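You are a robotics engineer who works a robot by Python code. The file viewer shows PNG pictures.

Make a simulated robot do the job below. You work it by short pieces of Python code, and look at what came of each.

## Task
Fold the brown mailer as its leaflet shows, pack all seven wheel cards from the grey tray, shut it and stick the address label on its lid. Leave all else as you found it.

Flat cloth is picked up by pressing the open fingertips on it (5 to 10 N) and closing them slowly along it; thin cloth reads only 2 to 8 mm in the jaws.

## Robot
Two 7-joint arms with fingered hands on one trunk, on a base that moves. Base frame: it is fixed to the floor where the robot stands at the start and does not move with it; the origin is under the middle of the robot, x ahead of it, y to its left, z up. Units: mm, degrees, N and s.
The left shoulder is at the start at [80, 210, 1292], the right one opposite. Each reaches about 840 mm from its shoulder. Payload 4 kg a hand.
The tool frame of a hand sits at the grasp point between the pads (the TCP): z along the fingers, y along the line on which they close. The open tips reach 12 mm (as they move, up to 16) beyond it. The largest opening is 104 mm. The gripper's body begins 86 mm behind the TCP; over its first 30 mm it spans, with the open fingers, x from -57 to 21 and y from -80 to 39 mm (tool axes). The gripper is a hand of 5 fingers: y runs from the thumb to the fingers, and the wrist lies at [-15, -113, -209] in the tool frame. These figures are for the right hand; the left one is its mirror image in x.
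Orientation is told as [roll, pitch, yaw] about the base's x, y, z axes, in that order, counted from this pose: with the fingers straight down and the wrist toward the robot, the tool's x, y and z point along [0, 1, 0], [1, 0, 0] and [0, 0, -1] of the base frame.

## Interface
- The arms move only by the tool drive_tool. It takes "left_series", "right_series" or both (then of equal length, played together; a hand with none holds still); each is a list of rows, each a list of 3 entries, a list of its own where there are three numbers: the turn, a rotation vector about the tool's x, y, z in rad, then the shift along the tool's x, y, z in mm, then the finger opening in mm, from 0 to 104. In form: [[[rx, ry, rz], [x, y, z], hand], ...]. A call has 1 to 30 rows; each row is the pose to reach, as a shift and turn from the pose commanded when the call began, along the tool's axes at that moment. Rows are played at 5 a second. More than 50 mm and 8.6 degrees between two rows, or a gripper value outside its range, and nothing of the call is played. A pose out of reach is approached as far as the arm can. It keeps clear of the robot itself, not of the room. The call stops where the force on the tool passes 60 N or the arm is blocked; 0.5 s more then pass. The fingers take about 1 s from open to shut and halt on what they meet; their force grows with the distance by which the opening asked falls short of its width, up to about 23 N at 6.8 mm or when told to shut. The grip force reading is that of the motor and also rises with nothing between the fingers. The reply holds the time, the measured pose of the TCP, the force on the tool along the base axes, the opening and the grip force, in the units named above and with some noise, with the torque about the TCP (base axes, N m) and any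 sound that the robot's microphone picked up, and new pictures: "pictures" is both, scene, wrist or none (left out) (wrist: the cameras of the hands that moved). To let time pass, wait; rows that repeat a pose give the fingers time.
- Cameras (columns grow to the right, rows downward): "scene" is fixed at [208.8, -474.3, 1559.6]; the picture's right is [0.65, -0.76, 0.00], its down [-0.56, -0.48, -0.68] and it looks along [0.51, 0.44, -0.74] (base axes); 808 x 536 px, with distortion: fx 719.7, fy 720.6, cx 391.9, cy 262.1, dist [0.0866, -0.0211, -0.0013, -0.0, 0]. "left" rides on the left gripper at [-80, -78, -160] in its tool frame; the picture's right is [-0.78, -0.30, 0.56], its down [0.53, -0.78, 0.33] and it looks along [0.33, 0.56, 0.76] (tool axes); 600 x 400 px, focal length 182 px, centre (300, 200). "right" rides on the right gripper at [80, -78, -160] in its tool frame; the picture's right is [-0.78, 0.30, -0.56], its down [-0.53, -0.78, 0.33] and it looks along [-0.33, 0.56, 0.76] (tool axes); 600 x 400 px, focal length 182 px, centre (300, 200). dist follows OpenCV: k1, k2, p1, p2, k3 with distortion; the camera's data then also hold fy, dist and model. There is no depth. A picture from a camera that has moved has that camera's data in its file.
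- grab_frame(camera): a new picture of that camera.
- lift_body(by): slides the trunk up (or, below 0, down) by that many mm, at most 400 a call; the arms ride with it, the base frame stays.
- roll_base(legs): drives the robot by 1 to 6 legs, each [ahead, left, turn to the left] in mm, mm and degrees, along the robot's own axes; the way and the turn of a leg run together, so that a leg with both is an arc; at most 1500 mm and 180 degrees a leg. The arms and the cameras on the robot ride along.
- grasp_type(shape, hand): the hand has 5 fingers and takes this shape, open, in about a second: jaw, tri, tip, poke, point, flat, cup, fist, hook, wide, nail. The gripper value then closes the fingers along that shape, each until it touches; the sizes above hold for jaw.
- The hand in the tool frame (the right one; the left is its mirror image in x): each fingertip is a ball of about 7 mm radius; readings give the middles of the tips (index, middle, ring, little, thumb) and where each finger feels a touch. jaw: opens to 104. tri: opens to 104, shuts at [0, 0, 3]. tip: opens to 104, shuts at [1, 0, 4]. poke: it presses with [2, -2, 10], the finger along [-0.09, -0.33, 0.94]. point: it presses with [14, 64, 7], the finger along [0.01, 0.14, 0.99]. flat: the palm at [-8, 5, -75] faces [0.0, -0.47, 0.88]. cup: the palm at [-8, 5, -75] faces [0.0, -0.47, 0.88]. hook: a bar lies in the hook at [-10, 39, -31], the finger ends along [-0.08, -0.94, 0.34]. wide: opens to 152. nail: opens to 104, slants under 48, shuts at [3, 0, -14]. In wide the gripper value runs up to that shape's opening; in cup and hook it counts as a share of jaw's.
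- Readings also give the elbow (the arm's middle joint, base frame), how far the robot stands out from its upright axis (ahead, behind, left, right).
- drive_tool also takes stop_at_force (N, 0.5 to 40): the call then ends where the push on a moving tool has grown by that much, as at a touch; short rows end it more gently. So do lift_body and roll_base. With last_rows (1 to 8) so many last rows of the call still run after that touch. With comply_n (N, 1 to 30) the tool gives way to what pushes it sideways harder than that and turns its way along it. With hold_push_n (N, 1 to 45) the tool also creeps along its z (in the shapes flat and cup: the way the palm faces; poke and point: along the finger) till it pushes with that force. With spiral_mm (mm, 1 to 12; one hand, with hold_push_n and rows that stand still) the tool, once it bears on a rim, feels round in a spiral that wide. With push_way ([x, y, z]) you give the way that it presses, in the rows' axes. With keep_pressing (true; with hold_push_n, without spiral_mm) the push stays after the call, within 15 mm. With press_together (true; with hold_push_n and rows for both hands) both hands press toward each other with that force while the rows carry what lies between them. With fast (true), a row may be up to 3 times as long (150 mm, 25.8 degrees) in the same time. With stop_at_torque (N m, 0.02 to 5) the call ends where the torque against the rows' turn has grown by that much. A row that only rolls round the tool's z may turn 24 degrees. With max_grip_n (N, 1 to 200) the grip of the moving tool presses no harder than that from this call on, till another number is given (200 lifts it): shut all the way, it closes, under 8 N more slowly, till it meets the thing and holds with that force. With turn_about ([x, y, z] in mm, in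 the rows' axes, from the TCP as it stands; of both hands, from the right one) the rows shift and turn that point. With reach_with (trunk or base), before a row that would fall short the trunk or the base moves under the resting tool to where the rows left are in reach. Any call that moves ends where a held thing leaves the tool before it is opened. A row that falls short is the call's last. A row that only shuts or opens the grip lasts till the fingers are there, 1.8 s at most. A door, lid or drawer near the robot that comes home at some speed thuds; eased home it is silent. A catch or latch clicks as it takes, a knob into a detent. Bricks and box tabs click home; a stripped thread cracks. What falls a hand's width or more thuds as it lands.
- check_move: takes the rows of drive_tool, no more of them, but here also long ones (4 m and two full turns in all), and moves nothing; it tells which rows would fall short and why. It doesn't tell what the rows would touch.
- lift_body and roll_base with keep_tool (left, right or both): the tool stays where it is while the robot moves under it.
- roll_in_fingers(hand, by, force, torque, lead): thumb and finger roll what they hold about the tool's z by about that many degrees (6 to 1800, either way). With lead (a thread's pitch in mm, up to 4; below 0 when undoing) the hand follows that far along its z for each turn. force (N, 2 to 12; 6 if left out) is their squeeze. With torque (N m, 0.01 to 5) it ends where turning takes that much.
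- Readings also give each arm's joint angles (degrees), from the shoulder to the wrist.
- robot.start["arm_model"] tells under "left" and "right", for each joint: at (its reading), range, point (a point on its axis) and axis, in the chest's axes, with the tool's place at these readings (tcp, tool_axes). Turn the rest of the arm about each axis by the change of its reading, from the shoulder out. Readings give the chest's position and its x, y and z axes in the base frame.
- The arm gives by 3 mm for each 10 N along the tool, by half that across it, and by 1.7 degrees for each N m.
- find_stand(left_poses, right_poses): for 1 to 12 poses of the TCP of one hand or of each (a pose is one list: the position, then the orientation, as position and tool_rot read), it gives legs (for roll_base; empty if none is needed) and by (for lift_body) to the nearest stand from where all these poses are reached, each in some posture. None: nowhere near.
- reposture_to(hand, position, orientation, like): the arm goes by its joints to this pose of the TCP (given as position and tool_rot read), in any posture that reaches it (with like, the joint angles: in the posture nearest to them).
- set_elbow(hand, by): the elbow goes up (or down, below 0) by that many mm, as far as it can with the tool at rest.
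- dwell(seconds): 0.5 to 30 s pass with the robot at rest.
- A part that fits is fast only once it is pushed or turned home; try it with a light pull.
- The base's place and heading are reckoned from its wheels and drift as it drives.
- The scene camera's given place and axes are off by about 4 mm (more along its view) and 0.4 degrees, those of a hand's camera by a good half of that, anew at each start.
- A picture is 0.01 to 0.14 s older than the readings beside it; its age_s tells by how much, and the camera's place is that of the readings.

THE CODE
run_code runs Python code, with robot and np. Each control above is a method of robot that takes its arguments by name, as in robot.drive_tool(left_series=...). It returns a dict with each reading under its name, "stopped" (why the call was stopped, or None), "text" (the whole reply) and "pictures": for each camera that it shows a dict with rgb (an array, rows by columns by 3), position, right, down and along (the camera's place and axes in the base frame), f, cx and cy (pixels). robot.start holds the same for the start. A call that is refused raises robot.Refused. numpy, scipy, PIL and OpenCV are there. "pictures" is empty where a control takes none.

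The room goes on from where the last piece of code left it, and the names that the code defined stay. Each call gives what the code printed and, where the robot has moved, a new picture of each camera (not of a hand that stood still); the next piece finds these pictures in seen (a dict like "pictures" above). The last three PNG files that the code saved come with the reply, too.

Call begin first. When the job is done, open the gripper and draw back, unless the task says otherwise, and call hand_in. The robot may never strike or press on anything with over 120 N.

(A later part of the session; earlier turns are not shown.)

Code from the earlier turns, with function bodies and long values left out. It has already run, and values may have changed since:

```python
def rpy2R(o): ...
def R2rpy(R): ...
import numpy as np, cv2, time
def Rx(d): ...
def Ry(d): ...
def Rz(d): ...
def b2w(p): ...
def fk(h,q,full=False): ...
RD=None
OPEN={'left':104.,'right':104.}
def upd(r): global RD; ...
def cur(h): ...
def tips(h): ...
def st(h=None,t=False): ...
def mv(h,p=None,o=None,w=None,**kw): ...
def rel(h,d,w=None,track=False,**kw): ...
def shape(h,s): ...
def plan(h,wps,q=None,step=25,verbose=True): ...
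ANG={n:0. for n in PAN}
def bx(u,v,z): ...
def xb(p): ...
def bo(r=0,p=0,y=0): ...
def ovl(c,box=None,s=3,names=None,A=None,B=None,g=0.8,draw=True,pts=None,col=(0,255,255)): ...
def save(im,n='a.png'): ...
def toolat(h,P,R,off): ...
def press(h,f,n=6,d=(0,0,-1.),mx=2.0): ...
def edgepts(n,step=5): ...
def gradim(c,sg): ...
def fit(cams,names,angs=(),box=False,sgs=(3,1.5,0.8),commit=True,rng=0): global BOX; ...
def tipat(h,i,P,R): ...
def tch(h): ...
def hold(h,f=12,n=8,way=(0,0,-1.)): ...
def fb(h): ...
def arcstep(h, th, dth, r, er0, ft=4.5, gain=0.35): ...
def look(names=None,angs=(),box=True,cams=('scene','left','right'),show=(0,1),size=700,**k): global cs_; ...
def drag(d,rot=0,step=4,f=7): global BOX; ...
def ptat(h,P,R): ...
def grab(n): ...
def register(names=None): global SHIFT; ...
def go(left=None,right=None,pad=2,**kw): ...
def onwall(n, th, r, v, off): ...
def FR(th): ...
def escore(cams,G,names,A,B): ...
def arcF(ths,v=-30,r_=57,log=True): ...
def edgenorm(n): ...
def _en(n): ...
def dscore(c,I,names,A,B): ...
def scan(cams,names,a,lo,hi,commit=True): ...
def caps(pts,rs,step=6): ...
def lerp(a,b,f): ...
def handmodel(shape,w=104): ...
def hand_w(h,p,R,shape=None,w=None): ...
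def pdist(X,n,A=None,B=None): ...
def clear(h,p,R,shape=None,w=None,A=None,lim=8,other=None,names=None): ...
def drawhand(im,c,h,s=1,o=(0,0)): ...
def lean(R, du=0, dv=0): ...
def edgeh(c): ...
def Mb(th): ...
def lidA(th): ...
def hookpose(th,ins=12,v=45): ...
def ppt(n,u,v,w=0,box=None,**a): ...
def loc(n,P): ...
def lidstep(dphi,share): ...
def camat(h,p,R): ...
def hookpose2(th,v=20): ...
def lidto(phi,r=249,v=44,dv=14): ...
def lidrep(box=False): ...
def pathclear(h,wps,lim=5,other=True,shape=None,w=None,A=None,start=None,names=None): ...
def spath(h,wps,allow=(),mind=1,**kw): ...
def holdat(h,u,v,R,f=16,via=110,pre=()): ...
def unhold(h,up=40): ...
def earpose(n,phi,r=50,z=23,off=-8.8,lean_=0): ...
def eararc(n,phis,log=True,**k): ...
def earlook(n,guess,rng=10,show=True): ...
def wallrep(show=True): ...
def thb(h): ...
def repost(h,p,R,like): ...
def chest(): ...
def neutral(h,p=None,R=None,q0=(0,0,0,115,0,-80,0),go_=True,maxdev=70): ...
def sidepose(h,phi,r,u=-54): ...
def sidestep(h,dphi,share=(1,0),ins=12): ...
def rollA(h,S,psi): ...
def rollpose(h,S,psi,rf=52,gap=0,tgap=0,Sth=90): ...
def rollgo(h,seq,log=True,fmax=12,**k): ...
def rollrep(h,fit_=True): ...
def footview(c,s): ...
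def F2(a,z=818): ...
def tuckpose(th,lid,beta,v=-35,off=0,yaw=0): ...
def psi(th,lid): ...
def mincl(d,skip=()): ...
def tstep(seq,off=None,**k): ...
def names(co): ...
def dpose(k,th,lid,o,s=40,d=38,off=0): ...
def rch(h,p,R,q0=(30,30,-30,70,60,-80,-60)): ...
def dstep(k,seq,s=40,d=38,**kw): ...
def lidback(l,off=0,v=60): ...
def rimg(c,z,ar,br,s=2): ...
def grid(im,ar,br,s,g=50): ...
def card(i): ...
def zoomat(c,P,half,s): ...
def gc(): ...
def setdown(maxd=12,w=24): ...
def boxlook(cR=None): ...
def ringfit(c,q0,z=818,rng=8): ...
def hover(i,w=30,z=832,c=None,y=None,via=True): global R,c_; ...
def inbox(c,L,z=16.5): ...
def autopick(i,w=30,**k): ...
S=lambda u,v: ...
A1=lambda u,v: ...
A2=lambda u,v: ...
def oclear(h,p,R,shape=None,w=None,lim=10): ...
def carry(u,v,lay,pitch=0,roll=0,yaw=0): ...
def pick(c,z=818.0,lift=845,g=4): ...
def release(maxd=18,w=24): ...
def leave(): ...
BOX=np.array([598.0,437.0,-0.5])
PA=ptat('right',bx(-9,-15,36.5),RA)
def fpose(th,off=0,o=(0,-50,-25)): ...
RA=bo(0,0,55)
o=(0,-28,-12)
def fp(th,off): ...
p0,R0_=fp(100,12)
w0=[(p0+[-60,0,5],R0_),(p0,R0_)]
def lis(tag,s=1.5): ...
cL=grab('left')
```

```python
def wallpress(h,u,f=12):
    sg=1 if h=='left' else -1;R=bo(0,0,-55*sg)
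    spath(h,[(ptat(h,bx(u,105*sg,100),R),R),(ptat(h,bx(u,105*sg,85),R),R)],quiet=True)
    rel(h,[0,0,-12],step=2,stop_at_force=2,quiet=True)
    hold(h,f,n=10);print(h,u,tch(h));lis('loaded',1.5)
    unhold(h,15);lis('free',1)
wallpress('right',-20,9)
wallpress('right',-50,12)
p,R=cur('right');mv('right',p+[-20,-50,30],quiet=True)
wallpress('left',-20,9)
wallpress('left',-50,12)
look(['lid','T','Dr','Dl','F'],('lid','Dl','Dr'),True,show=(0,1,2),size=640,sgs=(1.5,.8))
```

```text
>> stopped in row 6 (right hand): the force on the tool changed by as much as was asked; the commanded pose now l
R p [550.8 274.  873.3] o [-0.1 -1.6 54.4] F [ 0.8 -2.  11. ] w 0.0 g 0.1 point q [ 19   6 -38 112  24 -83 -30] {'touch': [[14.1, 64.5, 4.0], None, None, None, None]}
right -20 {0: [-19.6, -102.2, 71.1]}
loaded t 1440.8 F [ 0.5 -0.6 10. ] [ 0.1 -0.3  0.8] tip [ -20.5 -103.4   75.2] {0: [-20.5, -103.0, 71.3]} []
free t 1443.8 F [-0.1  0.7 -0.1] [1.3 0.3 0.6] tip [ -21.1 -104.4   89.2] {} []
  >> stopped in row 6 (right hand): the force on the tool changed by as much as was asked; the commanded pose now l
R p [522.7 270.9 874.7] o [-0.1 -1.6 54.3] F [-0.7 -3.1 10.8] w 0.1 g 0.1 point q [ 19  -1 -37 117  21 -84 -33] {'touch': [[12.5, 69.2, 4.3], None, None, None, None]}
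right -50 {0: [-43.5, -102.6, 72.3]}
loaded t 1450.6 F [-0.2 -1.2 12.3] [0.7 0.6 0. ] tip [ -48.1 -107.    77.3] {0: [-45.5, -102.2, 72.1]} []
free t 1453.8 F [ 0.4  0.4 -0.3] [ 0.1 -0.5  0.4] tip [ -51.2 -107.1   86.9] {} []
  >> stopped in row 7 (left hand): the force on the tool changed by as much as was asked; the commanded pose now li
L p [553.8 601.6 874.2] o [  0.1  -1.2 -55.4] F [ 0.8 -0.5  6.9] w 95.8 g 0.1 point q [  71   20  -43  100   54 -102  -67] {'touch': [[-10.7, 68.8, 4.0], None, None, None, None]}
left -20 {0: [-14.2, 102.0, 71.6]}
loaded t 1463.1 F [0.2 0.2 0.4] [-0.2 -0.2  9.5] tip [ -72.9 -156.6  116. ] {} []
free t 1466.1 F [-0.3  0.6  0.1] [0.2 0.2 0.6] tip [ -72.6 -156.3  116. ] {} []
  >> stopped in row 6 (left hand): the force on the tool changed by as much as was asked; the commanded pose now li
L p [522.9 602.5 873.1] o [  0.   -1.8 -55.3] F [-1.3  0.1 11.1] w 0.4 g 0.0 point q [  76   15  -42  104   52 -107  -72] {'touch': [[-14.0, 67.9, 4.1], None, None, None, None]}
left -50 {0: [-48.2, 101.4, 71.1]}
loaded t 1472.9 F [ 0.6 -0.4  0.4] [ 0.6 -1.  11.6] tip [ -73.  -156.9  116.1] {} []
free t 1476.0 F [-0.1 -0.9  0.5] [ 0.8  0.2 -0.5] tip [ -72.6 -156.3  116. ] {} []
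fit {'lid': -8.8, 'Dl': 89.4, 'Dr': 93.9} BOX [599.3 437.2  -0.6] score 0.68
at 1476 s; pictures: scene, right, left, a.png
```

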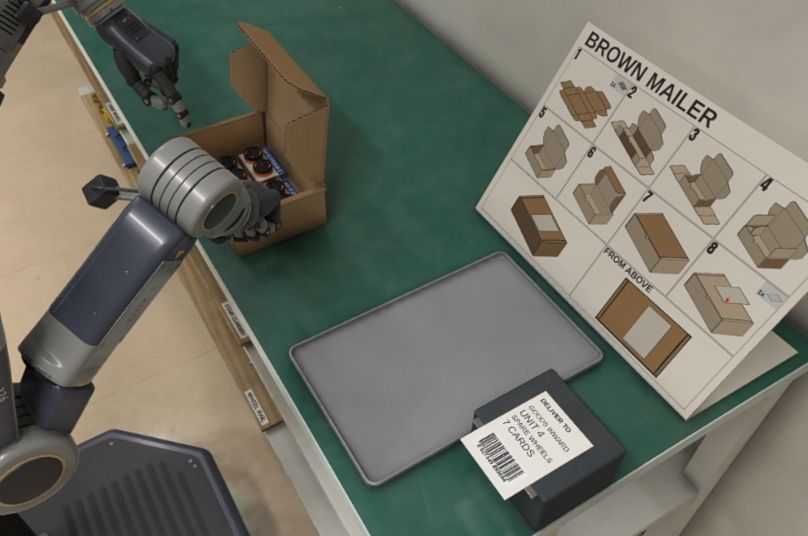

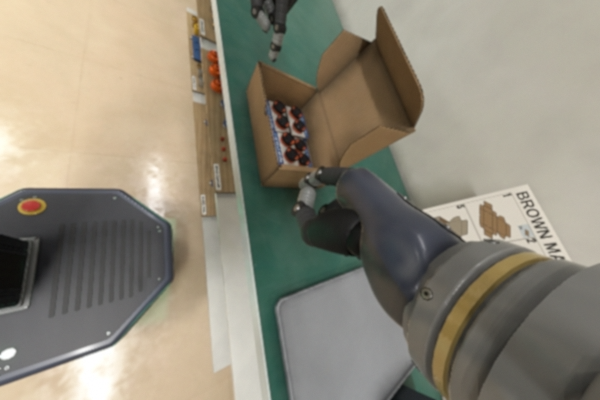

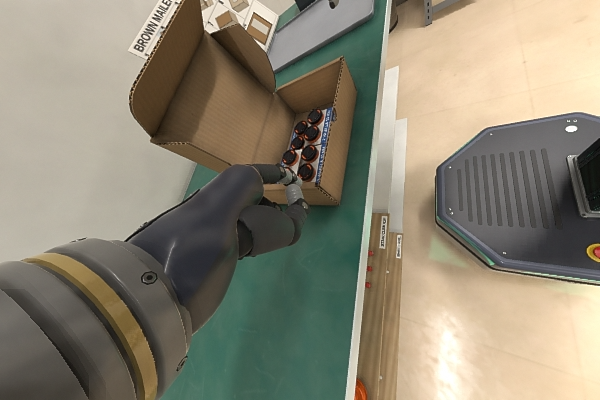

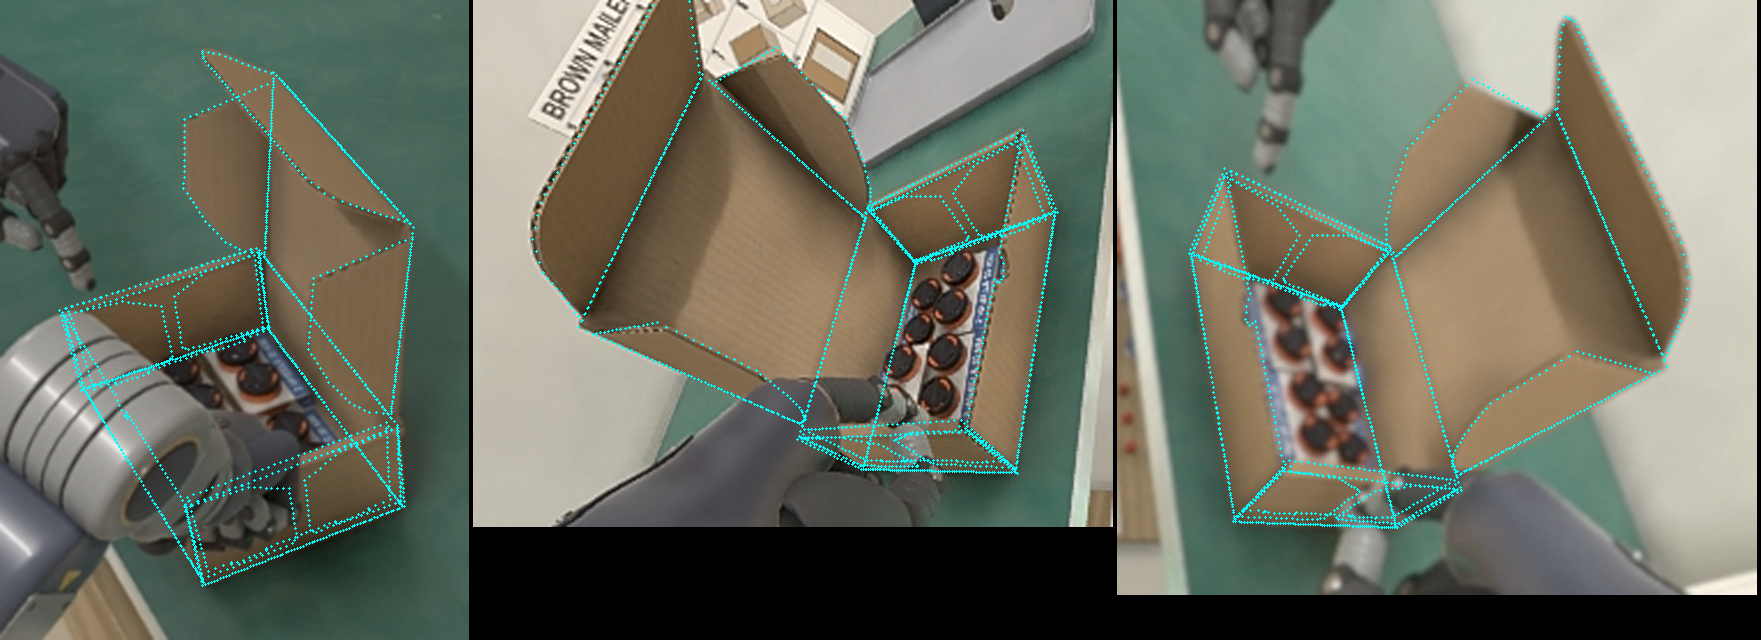

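```python
p,R=cur('left');mv('left',p+[-10,70,50],quiet=True)
shape('right','jaw')
VB=5
def thoff(w): return lerp((0,-8,3),(0,-60,2),w/104)
def bpose1(l,th,pitch,w=62,r=45,off=0):
    C=ppt('T',273+r,VB,-(9.4+off),T=th,lid=l);R=bo(0,pitch,0)
    return toolat('right',C,R,thoff(w)),R,w
def bpose2(l,th,r=42,s=105,off=0,offf=0):
    Ct=ppt('T',273+r,VB,-(9.4+off),T=th,lid=l);Cf=ppt('lid',137.7+s,VB,-(8.6+offf),lid=l)
    d=xb(Cf)-xb(Ct);w=np.hypot(d[0],d[2])-15;pitch=-np.degrees(np.arctan2(d[2],d[0]))-np.degrees(np.arctan2(1.5,w+15))
    R=bo(0,pitch,0);return toolat('right',Ct,R,thoff(w)),R,w
SEQ1=[(-9,66,-15,15),(-9,66,-15,0),(0,76,-12,0),(10,80,-10,0),(20,82,-8,0),(30,84,-5,0)]
W=[]
for l,th,pi,off in SEQ1:
    p,R,w=bpose1(l,th,pi,off=off);W.append((p,R,w));print(l,th,xb(p),clear('right',p,R,'jaw',w,A={'lid':l,'T':th}))
for l,th in [(40,88),(48,98),(55,106),(62,108),(68,108)]:
    p,R,w=bpose2(l,th);W.append((p,R,w));print(l,th,xb(p),R2rpy(R),round(w),clear('right',p,R,'jaw',w,A={'lid':l,'T':th}),'tip',xb(ppt('T',336.5,0,-1.6,T=th,lid=l)))
plan('right',W)
RS=bo(0,-20,-100)
PS=ptat('left',bx(80,15,50),RS)
print(clear('left',PS,RS,'point',A={'lid':30,'T':84},other=(*W[5][:2],'jaw',62)),rch('left',PS,RS,RD['left_joint angles']))
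```

```text
-9 66 [111.9   5.  260.9] {}
-9 66 [103.3   5.  248.6] {'thumb-T': 0}
0 76 [ 73.6   5.  237. ] {'thumb-T': 0}
10 80 [ 46.4   5.  223.9] {'thumb-T': 0}
20 82 [ 22.4   5.  207.8] {'thumb-T': 0}
30 84 [  1.8   5.  187. ] {'thumb-T': 0}
40 88 [-17.9   5.  161.9] [ 0.   0.  -0.6] 50 {'index-lid': 0, 'middle-lid': 0, 'ring-lid': 2, 'thumb-T': 0} tip [-63.7  -0.  140.4]
48 98 [-28.    5.  145.5] [  0.  -14.1  -0.6] 47 {'index-lid': 0, 'middle-lid': 0, 'ring-lid': 2, 'thumb-T': 0} tip [-64.1  -0.  113.4]
55 106 [-34.4   5.  130.9] [  0.  -26.2  -0.6] 44 {'index-lid': 0, 'middle-lid': 0, 'ring-lid': 2, 'little-lid': 8, 'thumb-T': 0} tip [-60.4   0.   92.6]
62 108 [-40.5   5.  117.1] [ -0.  -34.4  -0.6] 43 {'index-lid': 0, 'middle-lid': 0, 'ring-lid': 2, 'little-lid': 7, 'thumb-T': 0} tip [-60.1  -0.   75.7]
68 108 [-44.8   5.  105.1] [  0.  -40.4  -0.6] 43 {'index-lid': 0, 'middle-lid': 0, 'ring-lid': 2, 'little-lid': 7, 'thumb-F': 6, 'thumb-T': 0} tip [-60.    0.   61.9]
  plan [ 711.  441. 1061.] q [-26.  59. -36.  74. -11. -95.  53.] err 0.1 0.0 elbow [ 469.  194. 1062.] wrist [ 547.  428. 1234.]
  plan [ 703.  441. 1049.] q [-26.  57. -37.  76. -12. -95.  54.] err 0.0 0.0 elbow [ 463.  190. 1053.] wrist [ 539.  428. 1221.]
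  plan [ 673.  441. 1037.] q [-27.  55. -37.  80. -11. -99.  55.] err 0.2 0.2 elbow [ 455.  191. 1044.] wrist [ 518.  428. 1218.]
  plan [ 646.  442. 1024.] q [ -28.   52.  -38.   83.  -11. -103.   56.] err 0.2 0.2 elbow [ 446.  191. 1033.] wrist [ 498.  428. 1210.]
  plan [ 622.  442. 1008.] q [ -29.   49.  -38.   86.  -11. -105.   58.] err 0.2 0.2 elbow [ 435.  190. 1022.] wrist [ 480.  428. 1199.]
  plan [601. 442. 987.] q [ -30.   47.  -38.   87.  -11. -106.   59.] err 0.2 0.2 elbow [ 425.  187. 1012.] wrist [ 470.  428. 1186.]
  plan [581. 442. 962.] q [ -31.   44.  -37.   87.   -8. -107.   60.] err 0.3 0.3 elbow [ 415.  185. 1003.] wrist [ 468.  428. 1171.]
  plan [571. 442. 946.] q [ -30.   36.  -47.   91.  -24. -101.   67.] err 0.0 0.0 elbow [391. 165. 979.] wrist [ 410.  429. 1121.]
  plan [565. 443. 931.] q [-29.  30. -55.  90. -39. -96.  74.] err 0.0 0.0 elbow [370. 148. 964.] wrist [ 371.  429. 1069.]
  plan [559. 443. 917.] q [-28.  26. -60.  87. -49. -94.  81.] err 0.0 0.0 elbow [356. 137. 956.] wrist [ 347.  430. 1026.]
  plan [555. 443. 905.] q [-28.  24. -63.  83. -56. -93.  87.] err 0.1 0.1 elbow [348. 132. 952.] wrist [332. 430. 991.]
{'index-B': 0, 'index-lid': 1, 'thumb-B': 2, 'thumb-lid': 3} (array([  22,   61,  -46,   12,   93,  -98, -120]), 0.1)
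at 1478 s; pictures: scene, left
```

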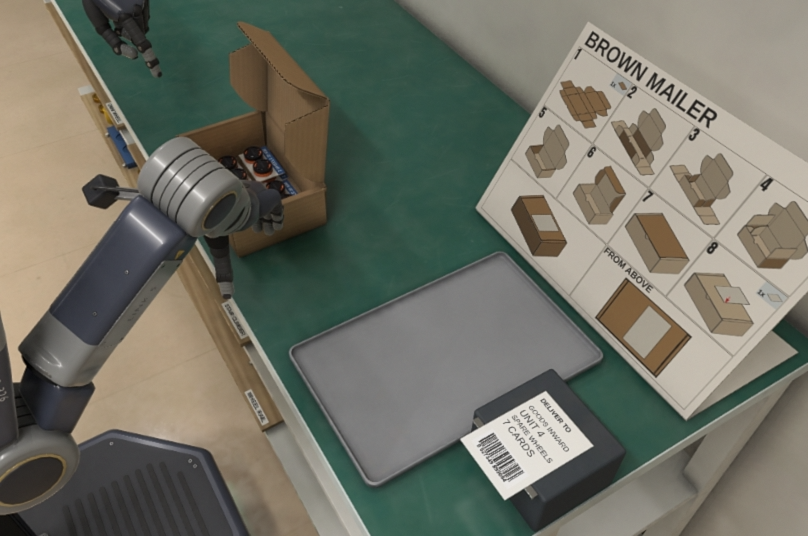

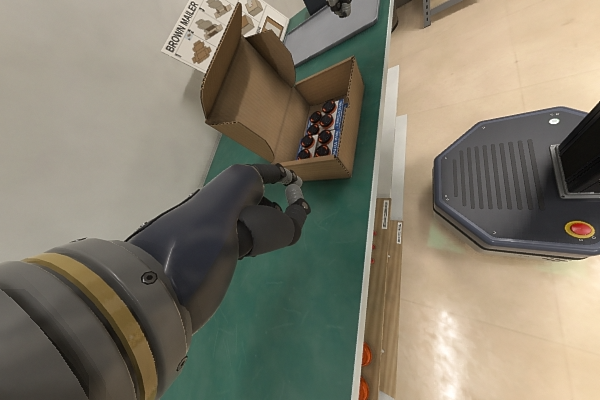

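```python
res=[]
for v in (15,30):
  for z in (50,56):
    for y in (-70,-80,-90,-100):
      for t in (0,10,20,30):
        for f_ in (0,8,16):
            R=Rz(BOX[2])@Ry(f_)@Rx(-t)@rpy2R((0,0,y));P=ptat('left',bx(80,v,z),R)
            d=clear('left',P,R,'point',A={'lid':28,'T':84},names=['B','lid','Dl','Sl','Rl'],lim=10)
            m=mincl(d,('index-B',));
            if m<3 or d.get('index-B',0)<-0.5: continue
            q,e=rch('left',P,R,(30,50,-45,40,80,-95,-100))
            if e<1 and abs(q[5])<110: res.append((int(q[3]),m,v,z,y,t,f_,q.tolist()))
res.sort(key=lambda x:-x[0]);print(*res[:14],sep='\n')
```

```text
(29, 3, 15, 56, -90, 0, 16, [23, 61, -47, 29, 77, -98, -87])
(27, 3, 30, 56, -90, 0, 16, [24, 62, -47, 27, 77, -99, -89])
(4, 3, 15, 56, -100, 0, 16, [12, 70, -48, 4, 79, -100, -107])
at 1478 s; pictures: none, as the robot has not moved
```

```python
PK=np.array([-2,0,4.])
res=[]
for z in (45,52):
    for y in (-70,-80,-90,-100):
      for t in (0,15,30,45):
        for f_ in (0,8,16,24):
            R=Rz(BOX[2])@Ry(f_)@Rx(-t)@rpy2R((0,0,y));P=toolat('left',bx(80,15,z),R,PK)
            d=clear('left',P,R,'poke',A={'lid':28,'T':84},names=['B','lid','Dl','Sl','Rl'],lim=12)
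            m=mincl(d,('index-B',));
            if m<4 or d.get('index-B',0)<-0.5: continue
            q,e=rch('left',P,R,(30,50,-45,40,80,-95,-100))
            if e<1 and abs(q[5])<108: res.append((int(q[3]),m,z,y,t,f_,q.tolist()))
res.sort(key=lambda x:-x[0]);print(*res[:16],sep='\n')
```

```text
(45, 6, 52, -70, 0, 24, [23, 55, -48, 45, 73, -92, -54])
(44, 4, 45, -70, 0, 24, [22, 55, -48, 44, 73, -92, -55])
(42, 4, 52, -70, 15, 24, [26, 51, -42, 42, 80, -91, -59])
(35, 5, 52, -80, 0, 24, [19, 58, -47, 35, 77, -96, -67])
(34, 6, 45, -80, 0, 24, [18, 58, -47, 34, 77, -95, -68])
(32, 5, 52, -80, 15, 24, [22, 55, -41, 32, 84, -95, -72])
(23, 4, 52, -90, 0, 24, [14, 63, -47, 23, 80, -99, -80])
(22, 6, 45, -90, 0, 24, [13, 63, -47, 22, 80, -99, -81])
(19, 4, 52, -90, 15, 24, [17, 60, -41, 19, 87, -100, -86])
(17, 5, 45, -90, 15, 24, [17, 60, -41, 17, 87, -99, -87])
at 1478 s; pictures: none, as the robot has not moved
```

```python
shape('left','poke')
p,R=cur('right')
p0,R0_,w=bpose1(-9,66,-15,off=18)
spath('right',[(p+[0,0,90],bo(0,-10,30),62),(bx(-30,-80,270),R0_,62),(p0+[-30,0,12],R0_,62),(p0,R0_,62)],quiet=True)
print(np.array(RD['right_fingertips']))
def bgo(p,R,w,tag,step=5,**k):
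    r=mv('right',p,R,w,step=step,ang=3,track=True,quiet=True,stop_at_force=10,**k);print(tag,'F',fb('right'),tch('right'),'w',RD['right_gripper_width'],'L',fb('left'),tch('left'))
    return r
for l,th,pi in [(-9,67,-15),(0,77,-12),(10,80,-10)]: bgo(*bpose1(l,th,pi),(l,th))
ANG.update(lid=10,T=80)
look(['lid','T','Dr','Dl','F'],('lid','T'),True,show=(0,1,2),size=640,rng=6)
```

```text
near {'thumb-T': 2}
[[  5.9  38.1   4.1]
 [-11.6  37.4   4. ]
 [-26.5  39.3  -0.4]
 [-42.9  41.1 -12.2]
 [ -0.4 -38.7   3. ]]
(-9, 67) F [-0.1  0.3  0.6] {} w 62.0 L [0.8 0.3 0.1] {}
(0, 77) F [ 0.3 -0.3  0.6] {4: [35.4, 7.6, 217.0]} w 62.0 L [-0.   0.7 -0.3] {}
(10, 80) F [0.1 0.3 1.1] {4: [6.2, 9.7, 206.4]} w 62.5 L [-0.6  0.8 -0.2] {}
fit {'lid': 9.4, 'T': 79.5} BOX [598.4 437.4  -1.1] score 0.74
at 1492 s; pictures: scene, right, left, a.png
```

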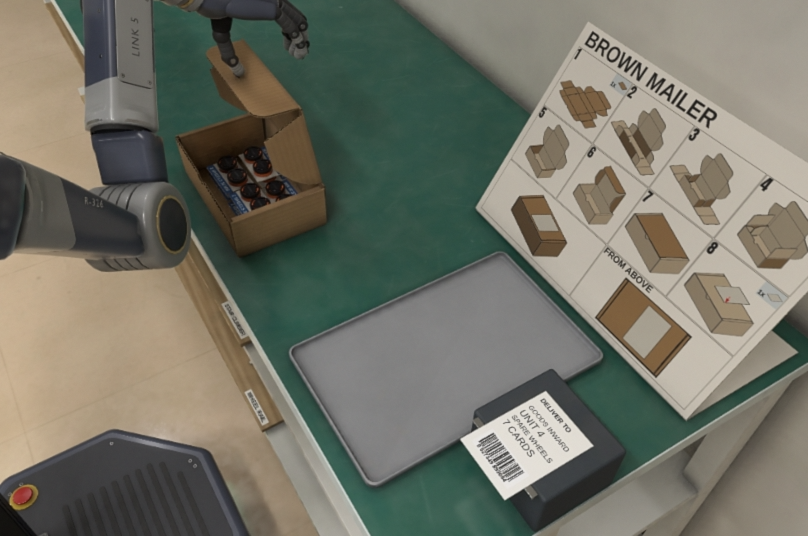

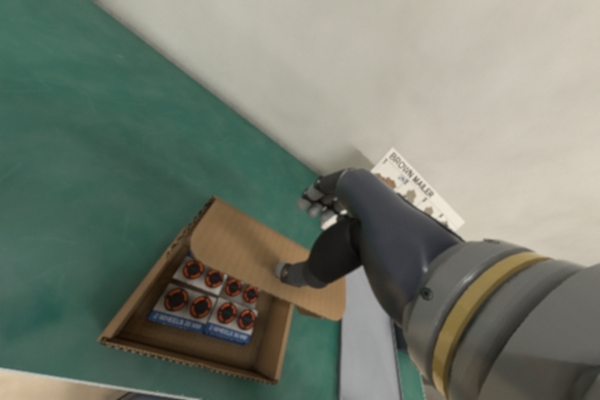

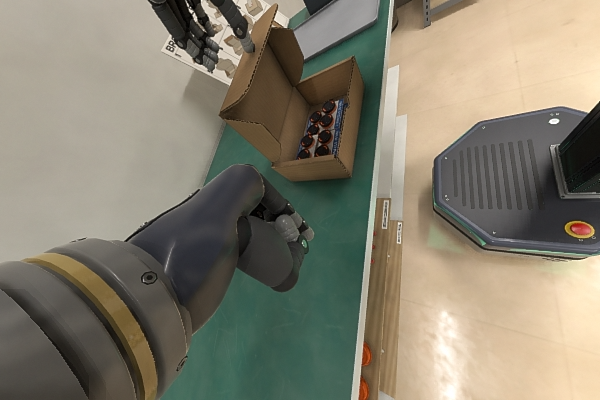

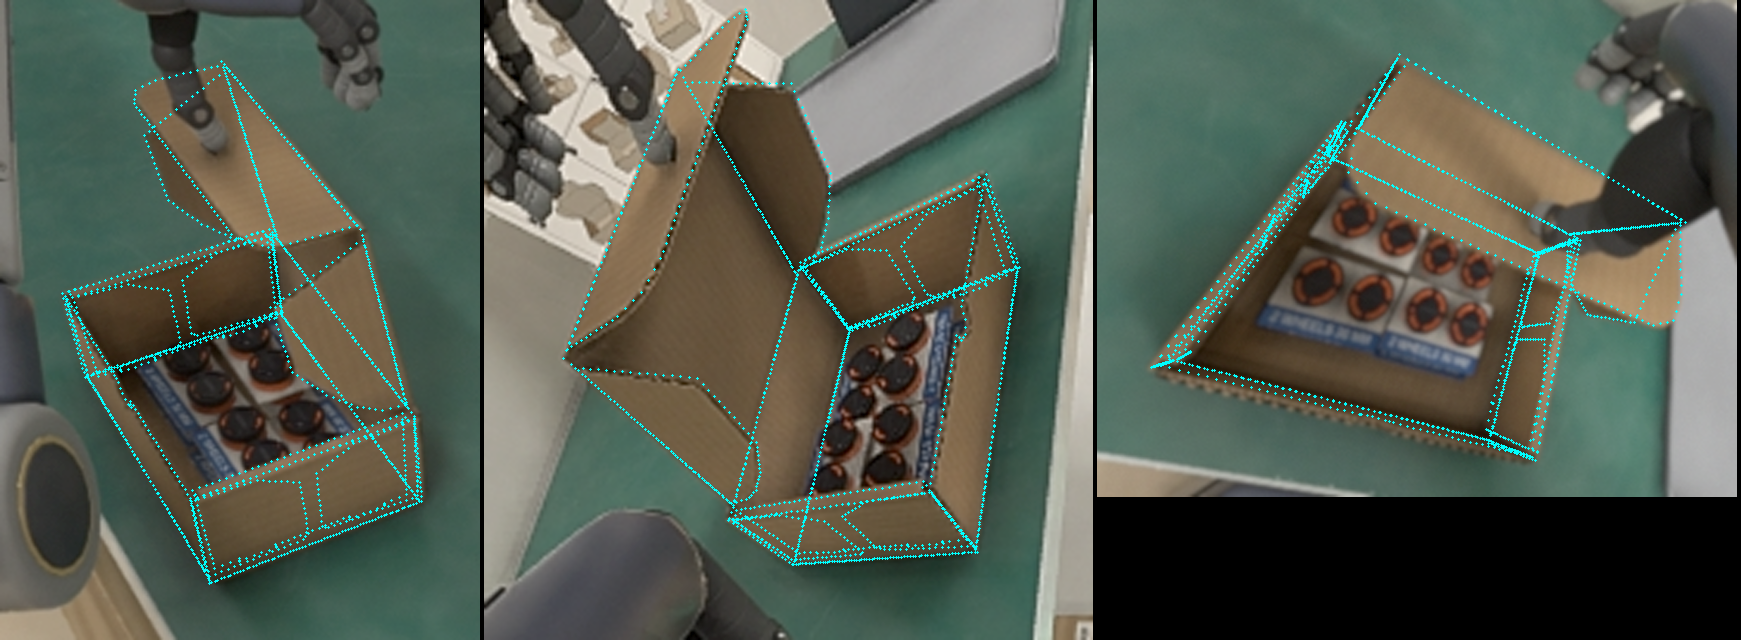

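```python
for l,th,pi in [(20,82,-8),(30,84,-5)]: bgo(*bpose1(l,th,pi),(l,th))
ANG.update(lid=30,T=84)
look(['lid','T','Dr','Dl','F'],('lid','T'),True,show=(0,1,2),size=640,rng=4)
RS=Rz(BOX[2])@Ry(24)@Rx(-5)@rpy2R((0,0,-72))
wl=[(toolat('left',bx(60,190,100),RS,PK),RS),(toolat('left',bx(105,120,75),RS,PK),RS),(toolat('left',bx(100,15,52),RS,PK),RS),(toolat('left',bx(88,15,50),RS,PK),RS)]
print(pathclear('left',wl,lim=8));plan('left',wl)
```

```text
(20, 82) F [-0.1 -0.6  2.2] {4: [-17.2, 6.5, 194.0]} w 60.7 L [-1.   0.7 -1.4] {}
(30, 84) F [-0.4 -0.4  2.8] {4: [-32.8, 5.1, 174.3]} w 62.8 L [-0.1  0.6 -0.1] {}
fit {'lid': 21.5, 'T': 89.5} BOX [596.9 436.4  -0.4] score 0.71
{}
  plan [661. 627. 903.] q [  39.   63.  -47.   35.   78. -107.  -73.] err 0.2 0.0 elbow [ 431.  692. 1082.] wrist [ 724.  757. 1093.]
  plan [706. 557. 878.] q [ 26.  66. -46.  22.  79. -98. -73.] err 0.2 0.2 elbow [ 472.  646. 1094.] wrist [ 768.  687. 1068.]
  plan [700. 452. 855.] q [ 20.  58. -46.  34.  78. -91. -61.] err 0.1 0.0 elbow [ 464.  615. 1059.] wrist [ 763.  582. 1045.]
  plan [688. 452. 853.] q [ 22.  56. -47.  40.  78. -91. -59.] err 0.0 0.0 elbow [ 453.  621. 1049.] wrist [ 751.  582. 1043.]
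at 1496 s; pictures: scene, right, a.png
```

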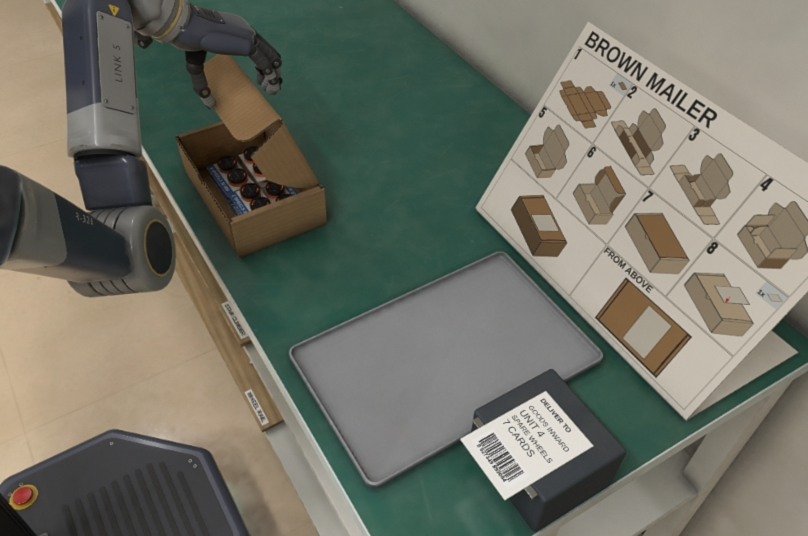

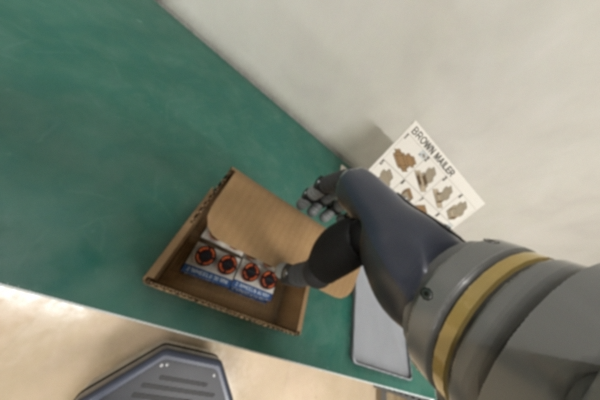

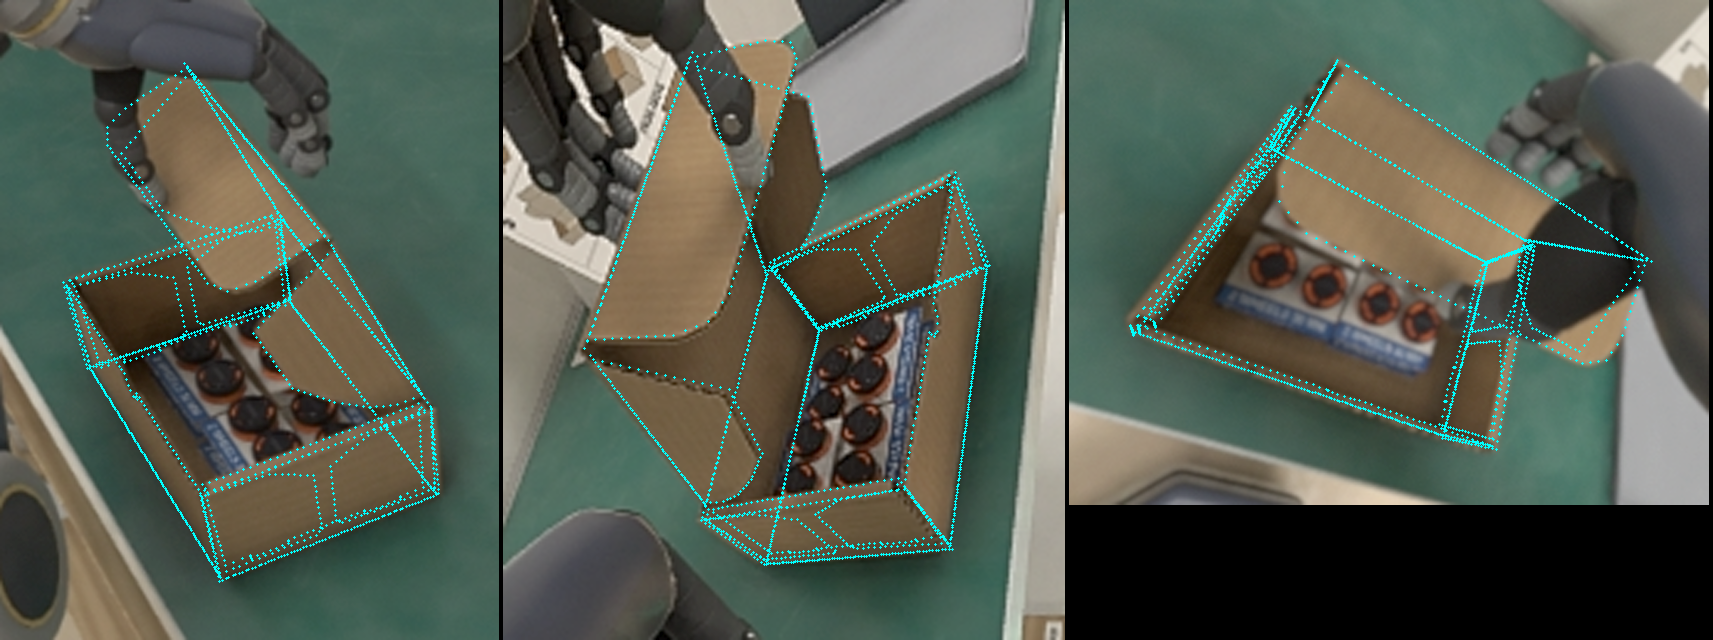

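```python
BOX=np.array([598.2,436.8,-0.6])
wl=[(toolat('left',bx(50,180,110),RS,PK),RS),(toolat('left',bx(105,110,75),RS,PK),RS),(toolat('left',bx(100,15,52),RS,PK),RS),(toolat('left',bx(88,12,50),RS,PK),RS)]
spath('left',wl)
print(np.array(RD['left_fingertips'])[0],xb(tips('left')[0]))
mv('left',toolat('left',bx(79,12,50),RS,PK),RS,step=2,track=True,quiet=True);print(xb(tips('left')[0]),tch('left'),fb('left'))
print('thumb on tuck',loc('T',tips('right')[4]),'index',loc('lid',tips('right')[0]))
for l,th,r_,s_ in [(22,89,56,120),(28,88,52,116),(34,88,48,112),(40,89,44,108)]:
    p,R,w=bpose2(l,th,r_,s_);print(l,xb(p),R2rpy(R),round(w),clear('right',p,R,'jaw',w,A={'lid':l,'T':th},other=True))
st('right')
```

```text
L p [688.1 446.5 854.7] o [-24.2   2.8 -71.9] F [ 0.3 -0.9  0.3] w 0.1 g 0.1 poke q [ 25  57 -55  42  84 -89 -57] {}
[-3.8 -1.3  1.5] [85.5 10.6 55. ]
[75.1 11.9 53.5] {} [-0.8  0.   0.1]
thumb on tuck [336.3   5.5  -4.6] index [257.1  10.6 -11.4]
22 [  4.8   5.  189.8] [ 0.   0.5 -0.6] 54 {'index-lid': 0, 'middle-lid': 0, 'ring-lid': 1, 'ring-T': 7, 'little-lid': 6, 'little-T': 6, 'thumb-T': 0}
28 [ -4.5   5.  181.6] [ 0.  -0.4 -0.6] 53 {'index-lid': 0, 'middle-lid': 0, 'ring-lid': 2, 'little-lid': 7, 'little-T': 7, 'thumb-T': 0}
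34 [-12.7   5.  172.3] [ 0.  -1.9 -0.6] 51 {'index-lid': 0, 'middle-lid': 0, 'ring-lid': 2, 'thumb-T': 0}
40 [-19.7   5.  162.2] [ 0.  -3.8 -0.6] 49 {'index-lid': 0, 'middle-lid': 0, 'ring-lid': 2, 'thumb-T': 0}
R p [602.6 441.8 987. ] o [-0.1 -5.  -1.1] F [-0.8  0.5  1.9] w 62.2 g 0.0 jaw q [ -44   42  -16   87  -26 -103   49] {'touch': [None, None, None, None, [0.4, -37.0, 9.8]]}
at 1502 s; pictures: scene, left
```

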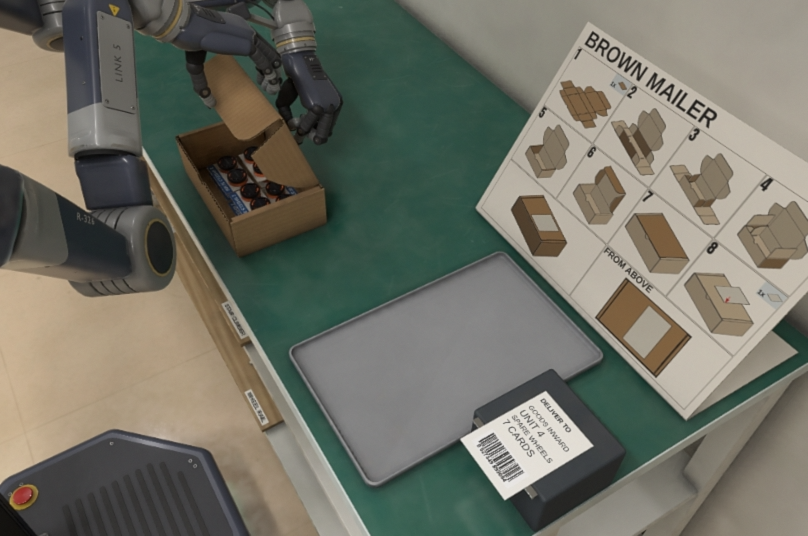

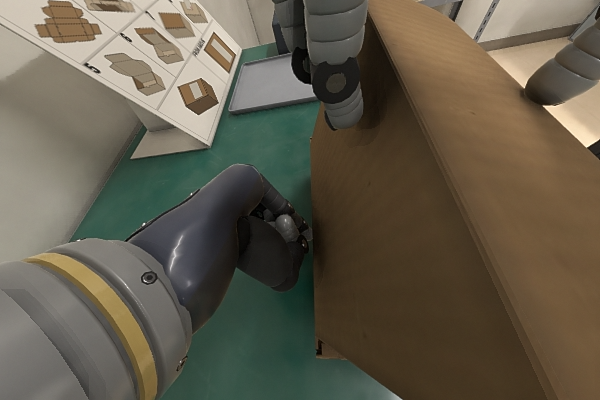

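```python
ANG.update(B=91,lid=19.5)
look(['lid','T','Dr','Dl'],('lid','T','B'),False,show=(0,1,2),size=640,sgs=(1.5,.8))
print('thumb on tuck',loc('T',tips('right')[4]),'index',loc('lid',tips('right')[0]),'left tip',loc('B',tips('left')[0]))
```

```text
fit {'lid': 18.1, 'T': 92.0, 'B': 90.2} BOX [598.2 436.8  -0.6] score 0.47
thumb on tuck [336.6   5.5  -5.1] index [256.5  10.6 -11.4] left tip [121.2  11.9  -5.8]
at 1502 s; pictures: a.png
```

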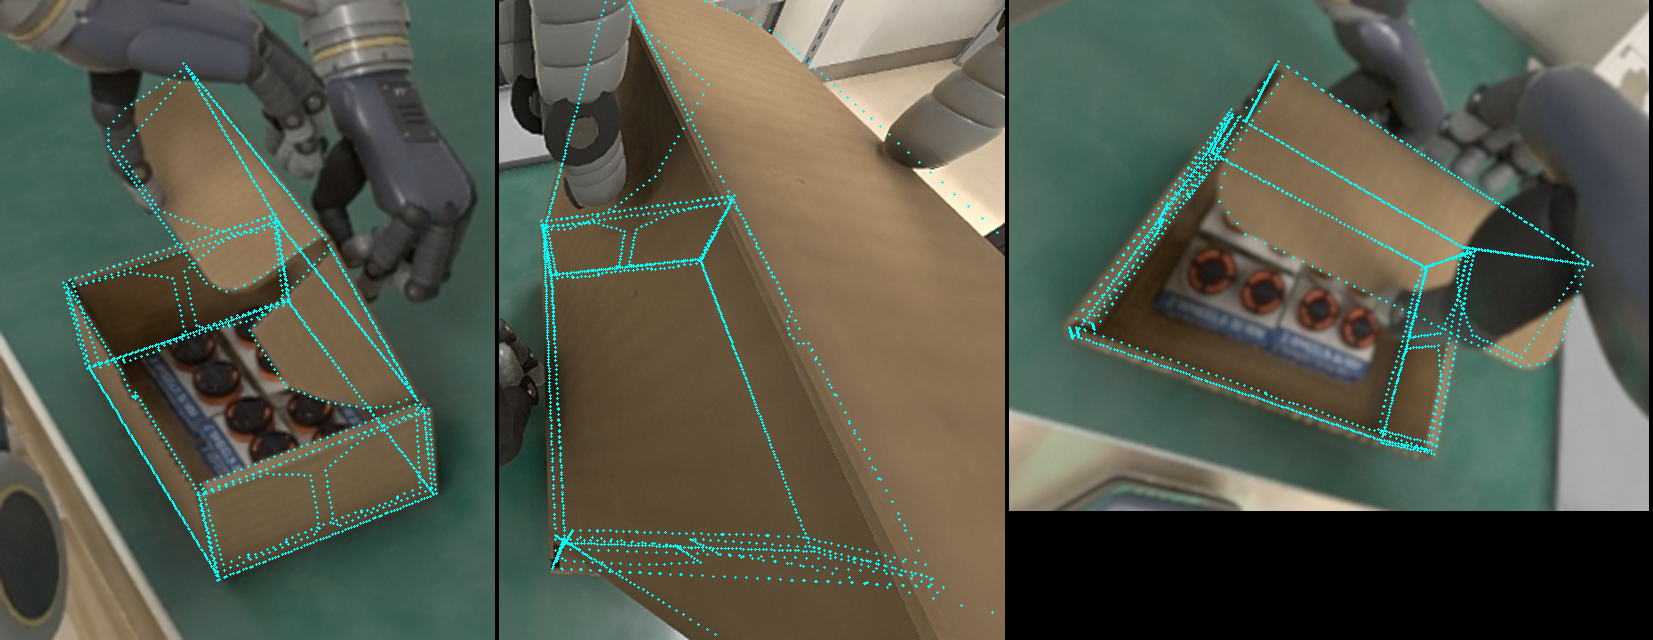

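```python
ANG['B']=90.3
def b2(l,th,r_,s_,**k):
    p,R,w=bpose2(l,th,r_,s_,off=-1.5,offf=-1);return bgo(p,R,w,(l,th),**k)
b2(19,90,55,118)
b2(26,88,50,114)
b2(34,88,46,110)
ANG.update(lid=34,T=88)
look(['lid','T','Dr','Dl'],('lid','T'),False,show=(0,1,2),size=640,rng=4)
print('thumb on tuck',loc('T',tips('right')[4]),'index',loc('lid',tips('right')[0]),'left tip',loc('B',tips('left')[0]))
```

```text
(19, 90) F [0.5 0.9 1.3] {0: [34.6, 10.8, 184.7], 1: [34.8, -6.2, 184.4], 4: [-26.3, 3.5, 181.5]} w 52.6 L [-0.2  0.3 -0.4] {}
(26, 88) F [ 0.8 -0.2  2.2] {0: [16.6, 10.1, 175.6], 4: [-29.5, 4.2, 173.9]} w 40.9 L [-0.1 -0.6 -0.6] {}
(34, 88) F [-0.6 -0.3  2.2] {4: [-45.9, 3.7, 158.1]} w 49.2 L [-0.7  0.6 -0.6] {}
fit {'lid': 32.7, 'T': 89.6} BOX [598.2 436.8  -0.6] score 0.48
thumb on tuck [320.8   4.   -8.5] index [248.2  10.   -7.6] left tip [121.3  12.1  -6. ]
at 1506 s; pictures: scene, right, a.png
```

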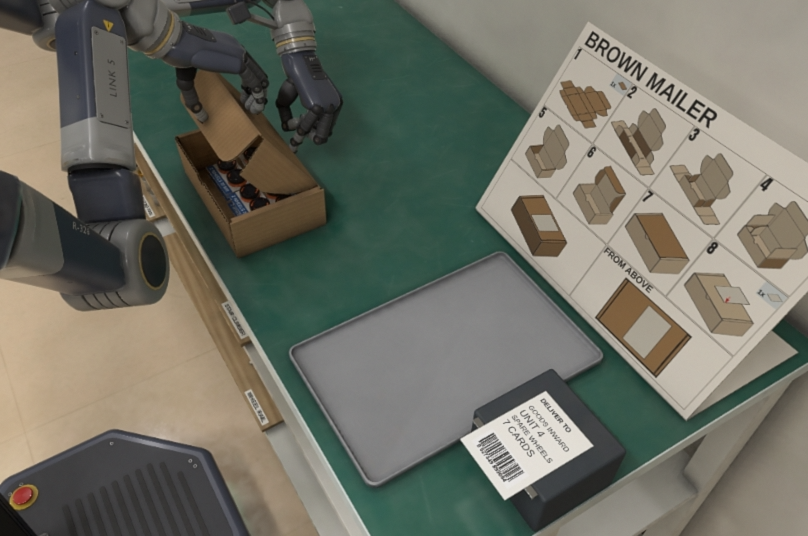

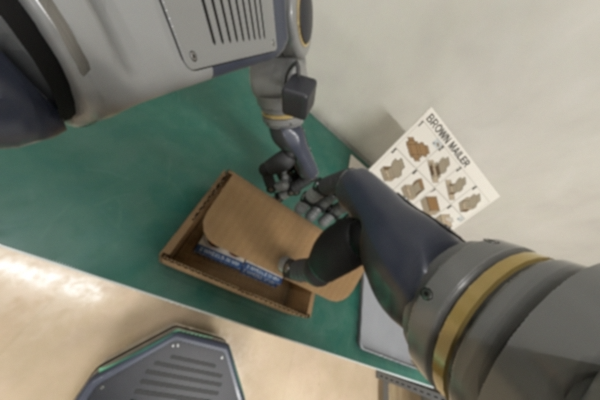

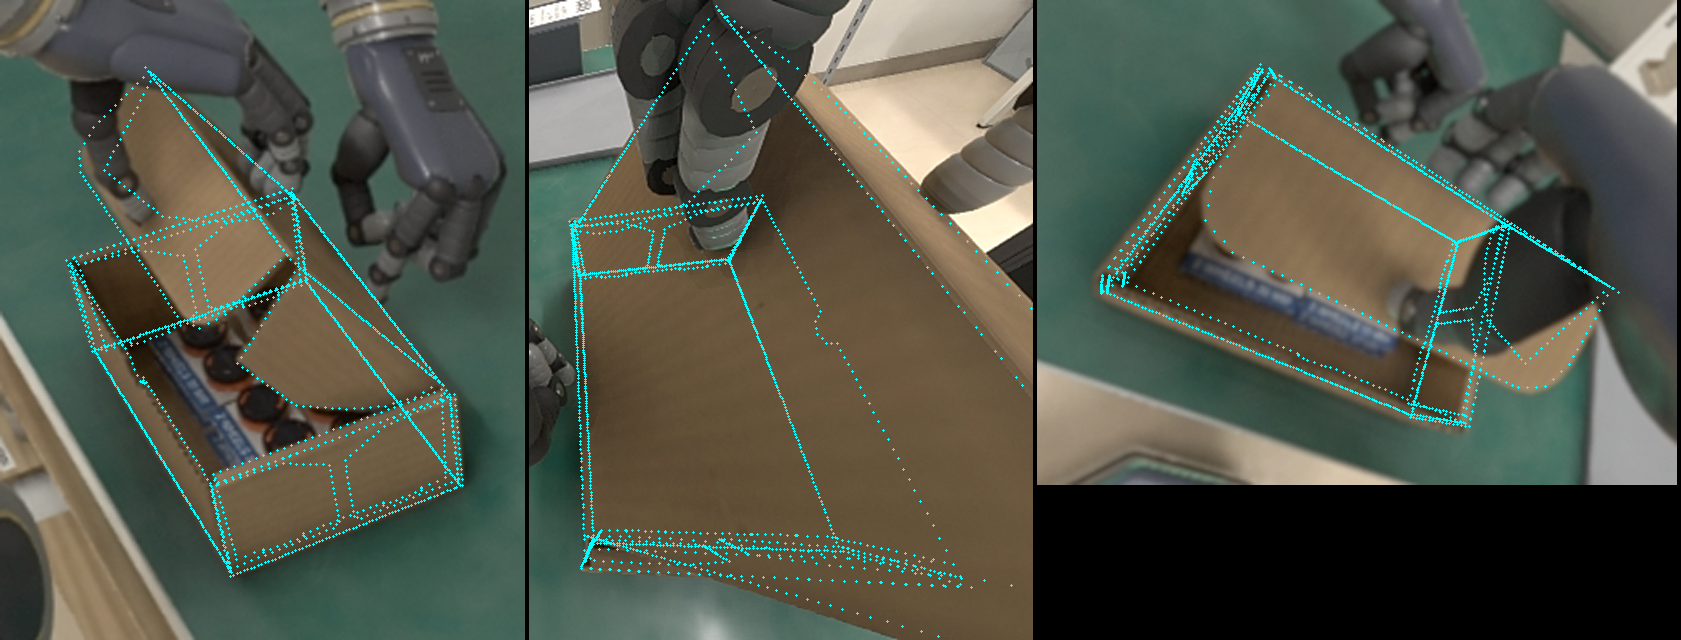

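```python
from scipy.optimize import brentq
def bpose3(l,th,r,w):
    s=brentq(lambda s:bpose2(l,th,r,s,-1.5,-1)[2]-w,60,130);p,R,_=bpose2(l,th,r,s,-1.5,-1);return p,R,s
def armpts(h):
    cp,cR=chest();return fk(h,RD[h+'_joint angles'],True)[2]@cR.T+cp
PL=armpts('left');print(PL[3],PL[5],[k for k in RD if 'elbow' in k],b2w(RD['left_elbow']) if 'left_elbow' in RD else '')
def segd(P,a,b):
    t=np.clip((P-a)@(b-a)/((b-a)@(b-a)),0,1);return np.linalg.norm(P-a-t*(b-a))
WB=OPEN['right'];print(WB)
W=[]
for vb,l,th,r_ in [(0,40,92,45),(-5,47,100,44),(-10,54,108,43),(-10,60,109,42),(-10,66,109,40)]:
    VB=vb;p,R,s_=bpose3(l,th,r_,WB);W.append((p,R))
    cam=p+R@[80,-78,-160]
    print(l,th,round(s_),xb(p),R2rpy(R),clear('right',p,R,'jaw',WB,A={'lid':l,'T':th},other=True),'tip',xb(ppt('T',336.5,0,-1.6,T=th,lid=l)),'cam-arm',round(min(segd(cam,PL[3],PL[5]),segd(cam,PL[1],PL[3]))))
plan('right',W)
```

```text
[ 444.3  636.2 1049.2] [ 739.   576.9 1045.1] ['left_elbow', 'right_elbow'] [ 442.7  632.3 1050.7]
48.651959061800106
40 92 106 [-25.3  -0.  155.5] [ 0.  -7.8 -0.6] {'index-lid': -1, 'middle-lid': -1, 'ring-lid': 1, 'thumb-T': -2} tip [-66.4  -0.  131.5] cam-arm 119
47 100 99 [-29.9  -5.  139.1] [  0.  -13.9  -0.6] {'index-lid': -1, 'middle-lid': -1, 'ring-lid': 1, 'thumb-T': -2} tip [-65.9   0.  109.1] cam-arm 111
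54 108 91 [-31.5 -10.  123.1] [ -0.  -18.8  -0.6] {'index-lid': -1, 'middle-lid': -1, 'ring-lid': 1, 'thumb-T': -2} tip [-61.6   0.   88.8] cam-arm 116
60 109 90 [-35.2 -10.  112.2] [  0.  -23.3  -0.6] {'index-lid': -1, 'middle-lid': -1, 'ring-lid': 1, 'thumb-T': -2} tip [-61.7  -0.   74.8] cam-arm 120
66 109 88 [-38.1 -10.  101.8] [  0.  -26.6  -0.6] {'index-lid': -1, 'middle-lid': -1, 'ring-lid': 1, 'thumb-F': 6, 'thumb-T': -2} tip [-61.5  -0.   61.1] cam-arm 128
  plan [573. 437. 956.] q [ -46.   33.  -19.   91.  -30. -100.   53.] err 0.0 0.0 elbow [349. 196. 969.] wrist [ 432.  423. 1148.]
  plan [568. 432. 939.] q [-46.  28. -22.  93. -36. -95.  57.] err 0.0 0.0 elbow [331. 176. 956.] wrist [ 408.  419. 1115.]
  plan [567. 427. 923.] q [-46.  23. -24.  93. -42. -90.  61.] err 0.0 0.0 elbow [316. 158. 946.] wrist [ 392.  414. 1085.]
  plan [563. 427. 912.] q [-46.  20. -26.  92. -48. -87.  66.] err 0.0 0.0 elbow [305. 147. 942.] wrist [ 376.  414. 1060.]
  plan [560. 427. 902.] q [-46.  17. -28.  90. -52. -85.  70.] err 0.0 0.0 elbow [297. 139. 939.] wrist [ 365.  414. 1038.]
at 1506 s; pictures: none, as the robot has not moved
```

```python
for w_,tag in zip(W[:3],(40,47,54)):
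    r=bgo(w_[0],w_[1],None,tag)
    if r['stopped']: break
ANG.update(lid=53,T=107)
look(['lid','T','Dr','F'],('lid','T'),True,show=(0,1,2),size=640,rng=4)
print('thumb on tuck',loc('T',tips('right')[4]),'index',loc('lid',tips('right')[0]),'left tip',loc('B',tips('left')[0]),'tip',xb(ppt('T',336.5,0,-1.6)))
```

```text
40 F [-0.   0.9  2.7] {0: [2.1, 5.2, 153.2], 1: [1.5, -12.5, 153.1], 4: [-52.6, -0.6, 144.6]} w 49.4 L [ 1.  -0.5  0.2] {}
47 F [-1.7  1.3  3.9] {0: [-0.1, -1.3, 139.7], 1: [-1.8, -16.4, 141.2], 4: [-53.8, -6.5, 126.9]} w 48.4 L [0.  0.2 0. ] {0: [70.2, 11.8, 52.6]}
54 F [-2.1  1.3  4. ] {0: [-3.6, -3.7, 127.9], 1: [-2.1, -21.7, 127.7], 4: [-54.1, -11.0, 110.8]} w 48.5 L [ 1.7 -0.8 -0.2] {0: [70.8, 9.6, 50.6]}
fit {'lid': 55.9, 'T': 109.7} BOX [601.2 428.8   1.1] score 0.55
thumb on tuck [308.8  -0.8 -11.7] index [232.1   3.5 -12.1] left tip [119.1  16.   -5.3] tip [-60.3  -0.   83.9]
at 1511 s; pictures: scene, right, a.png
```

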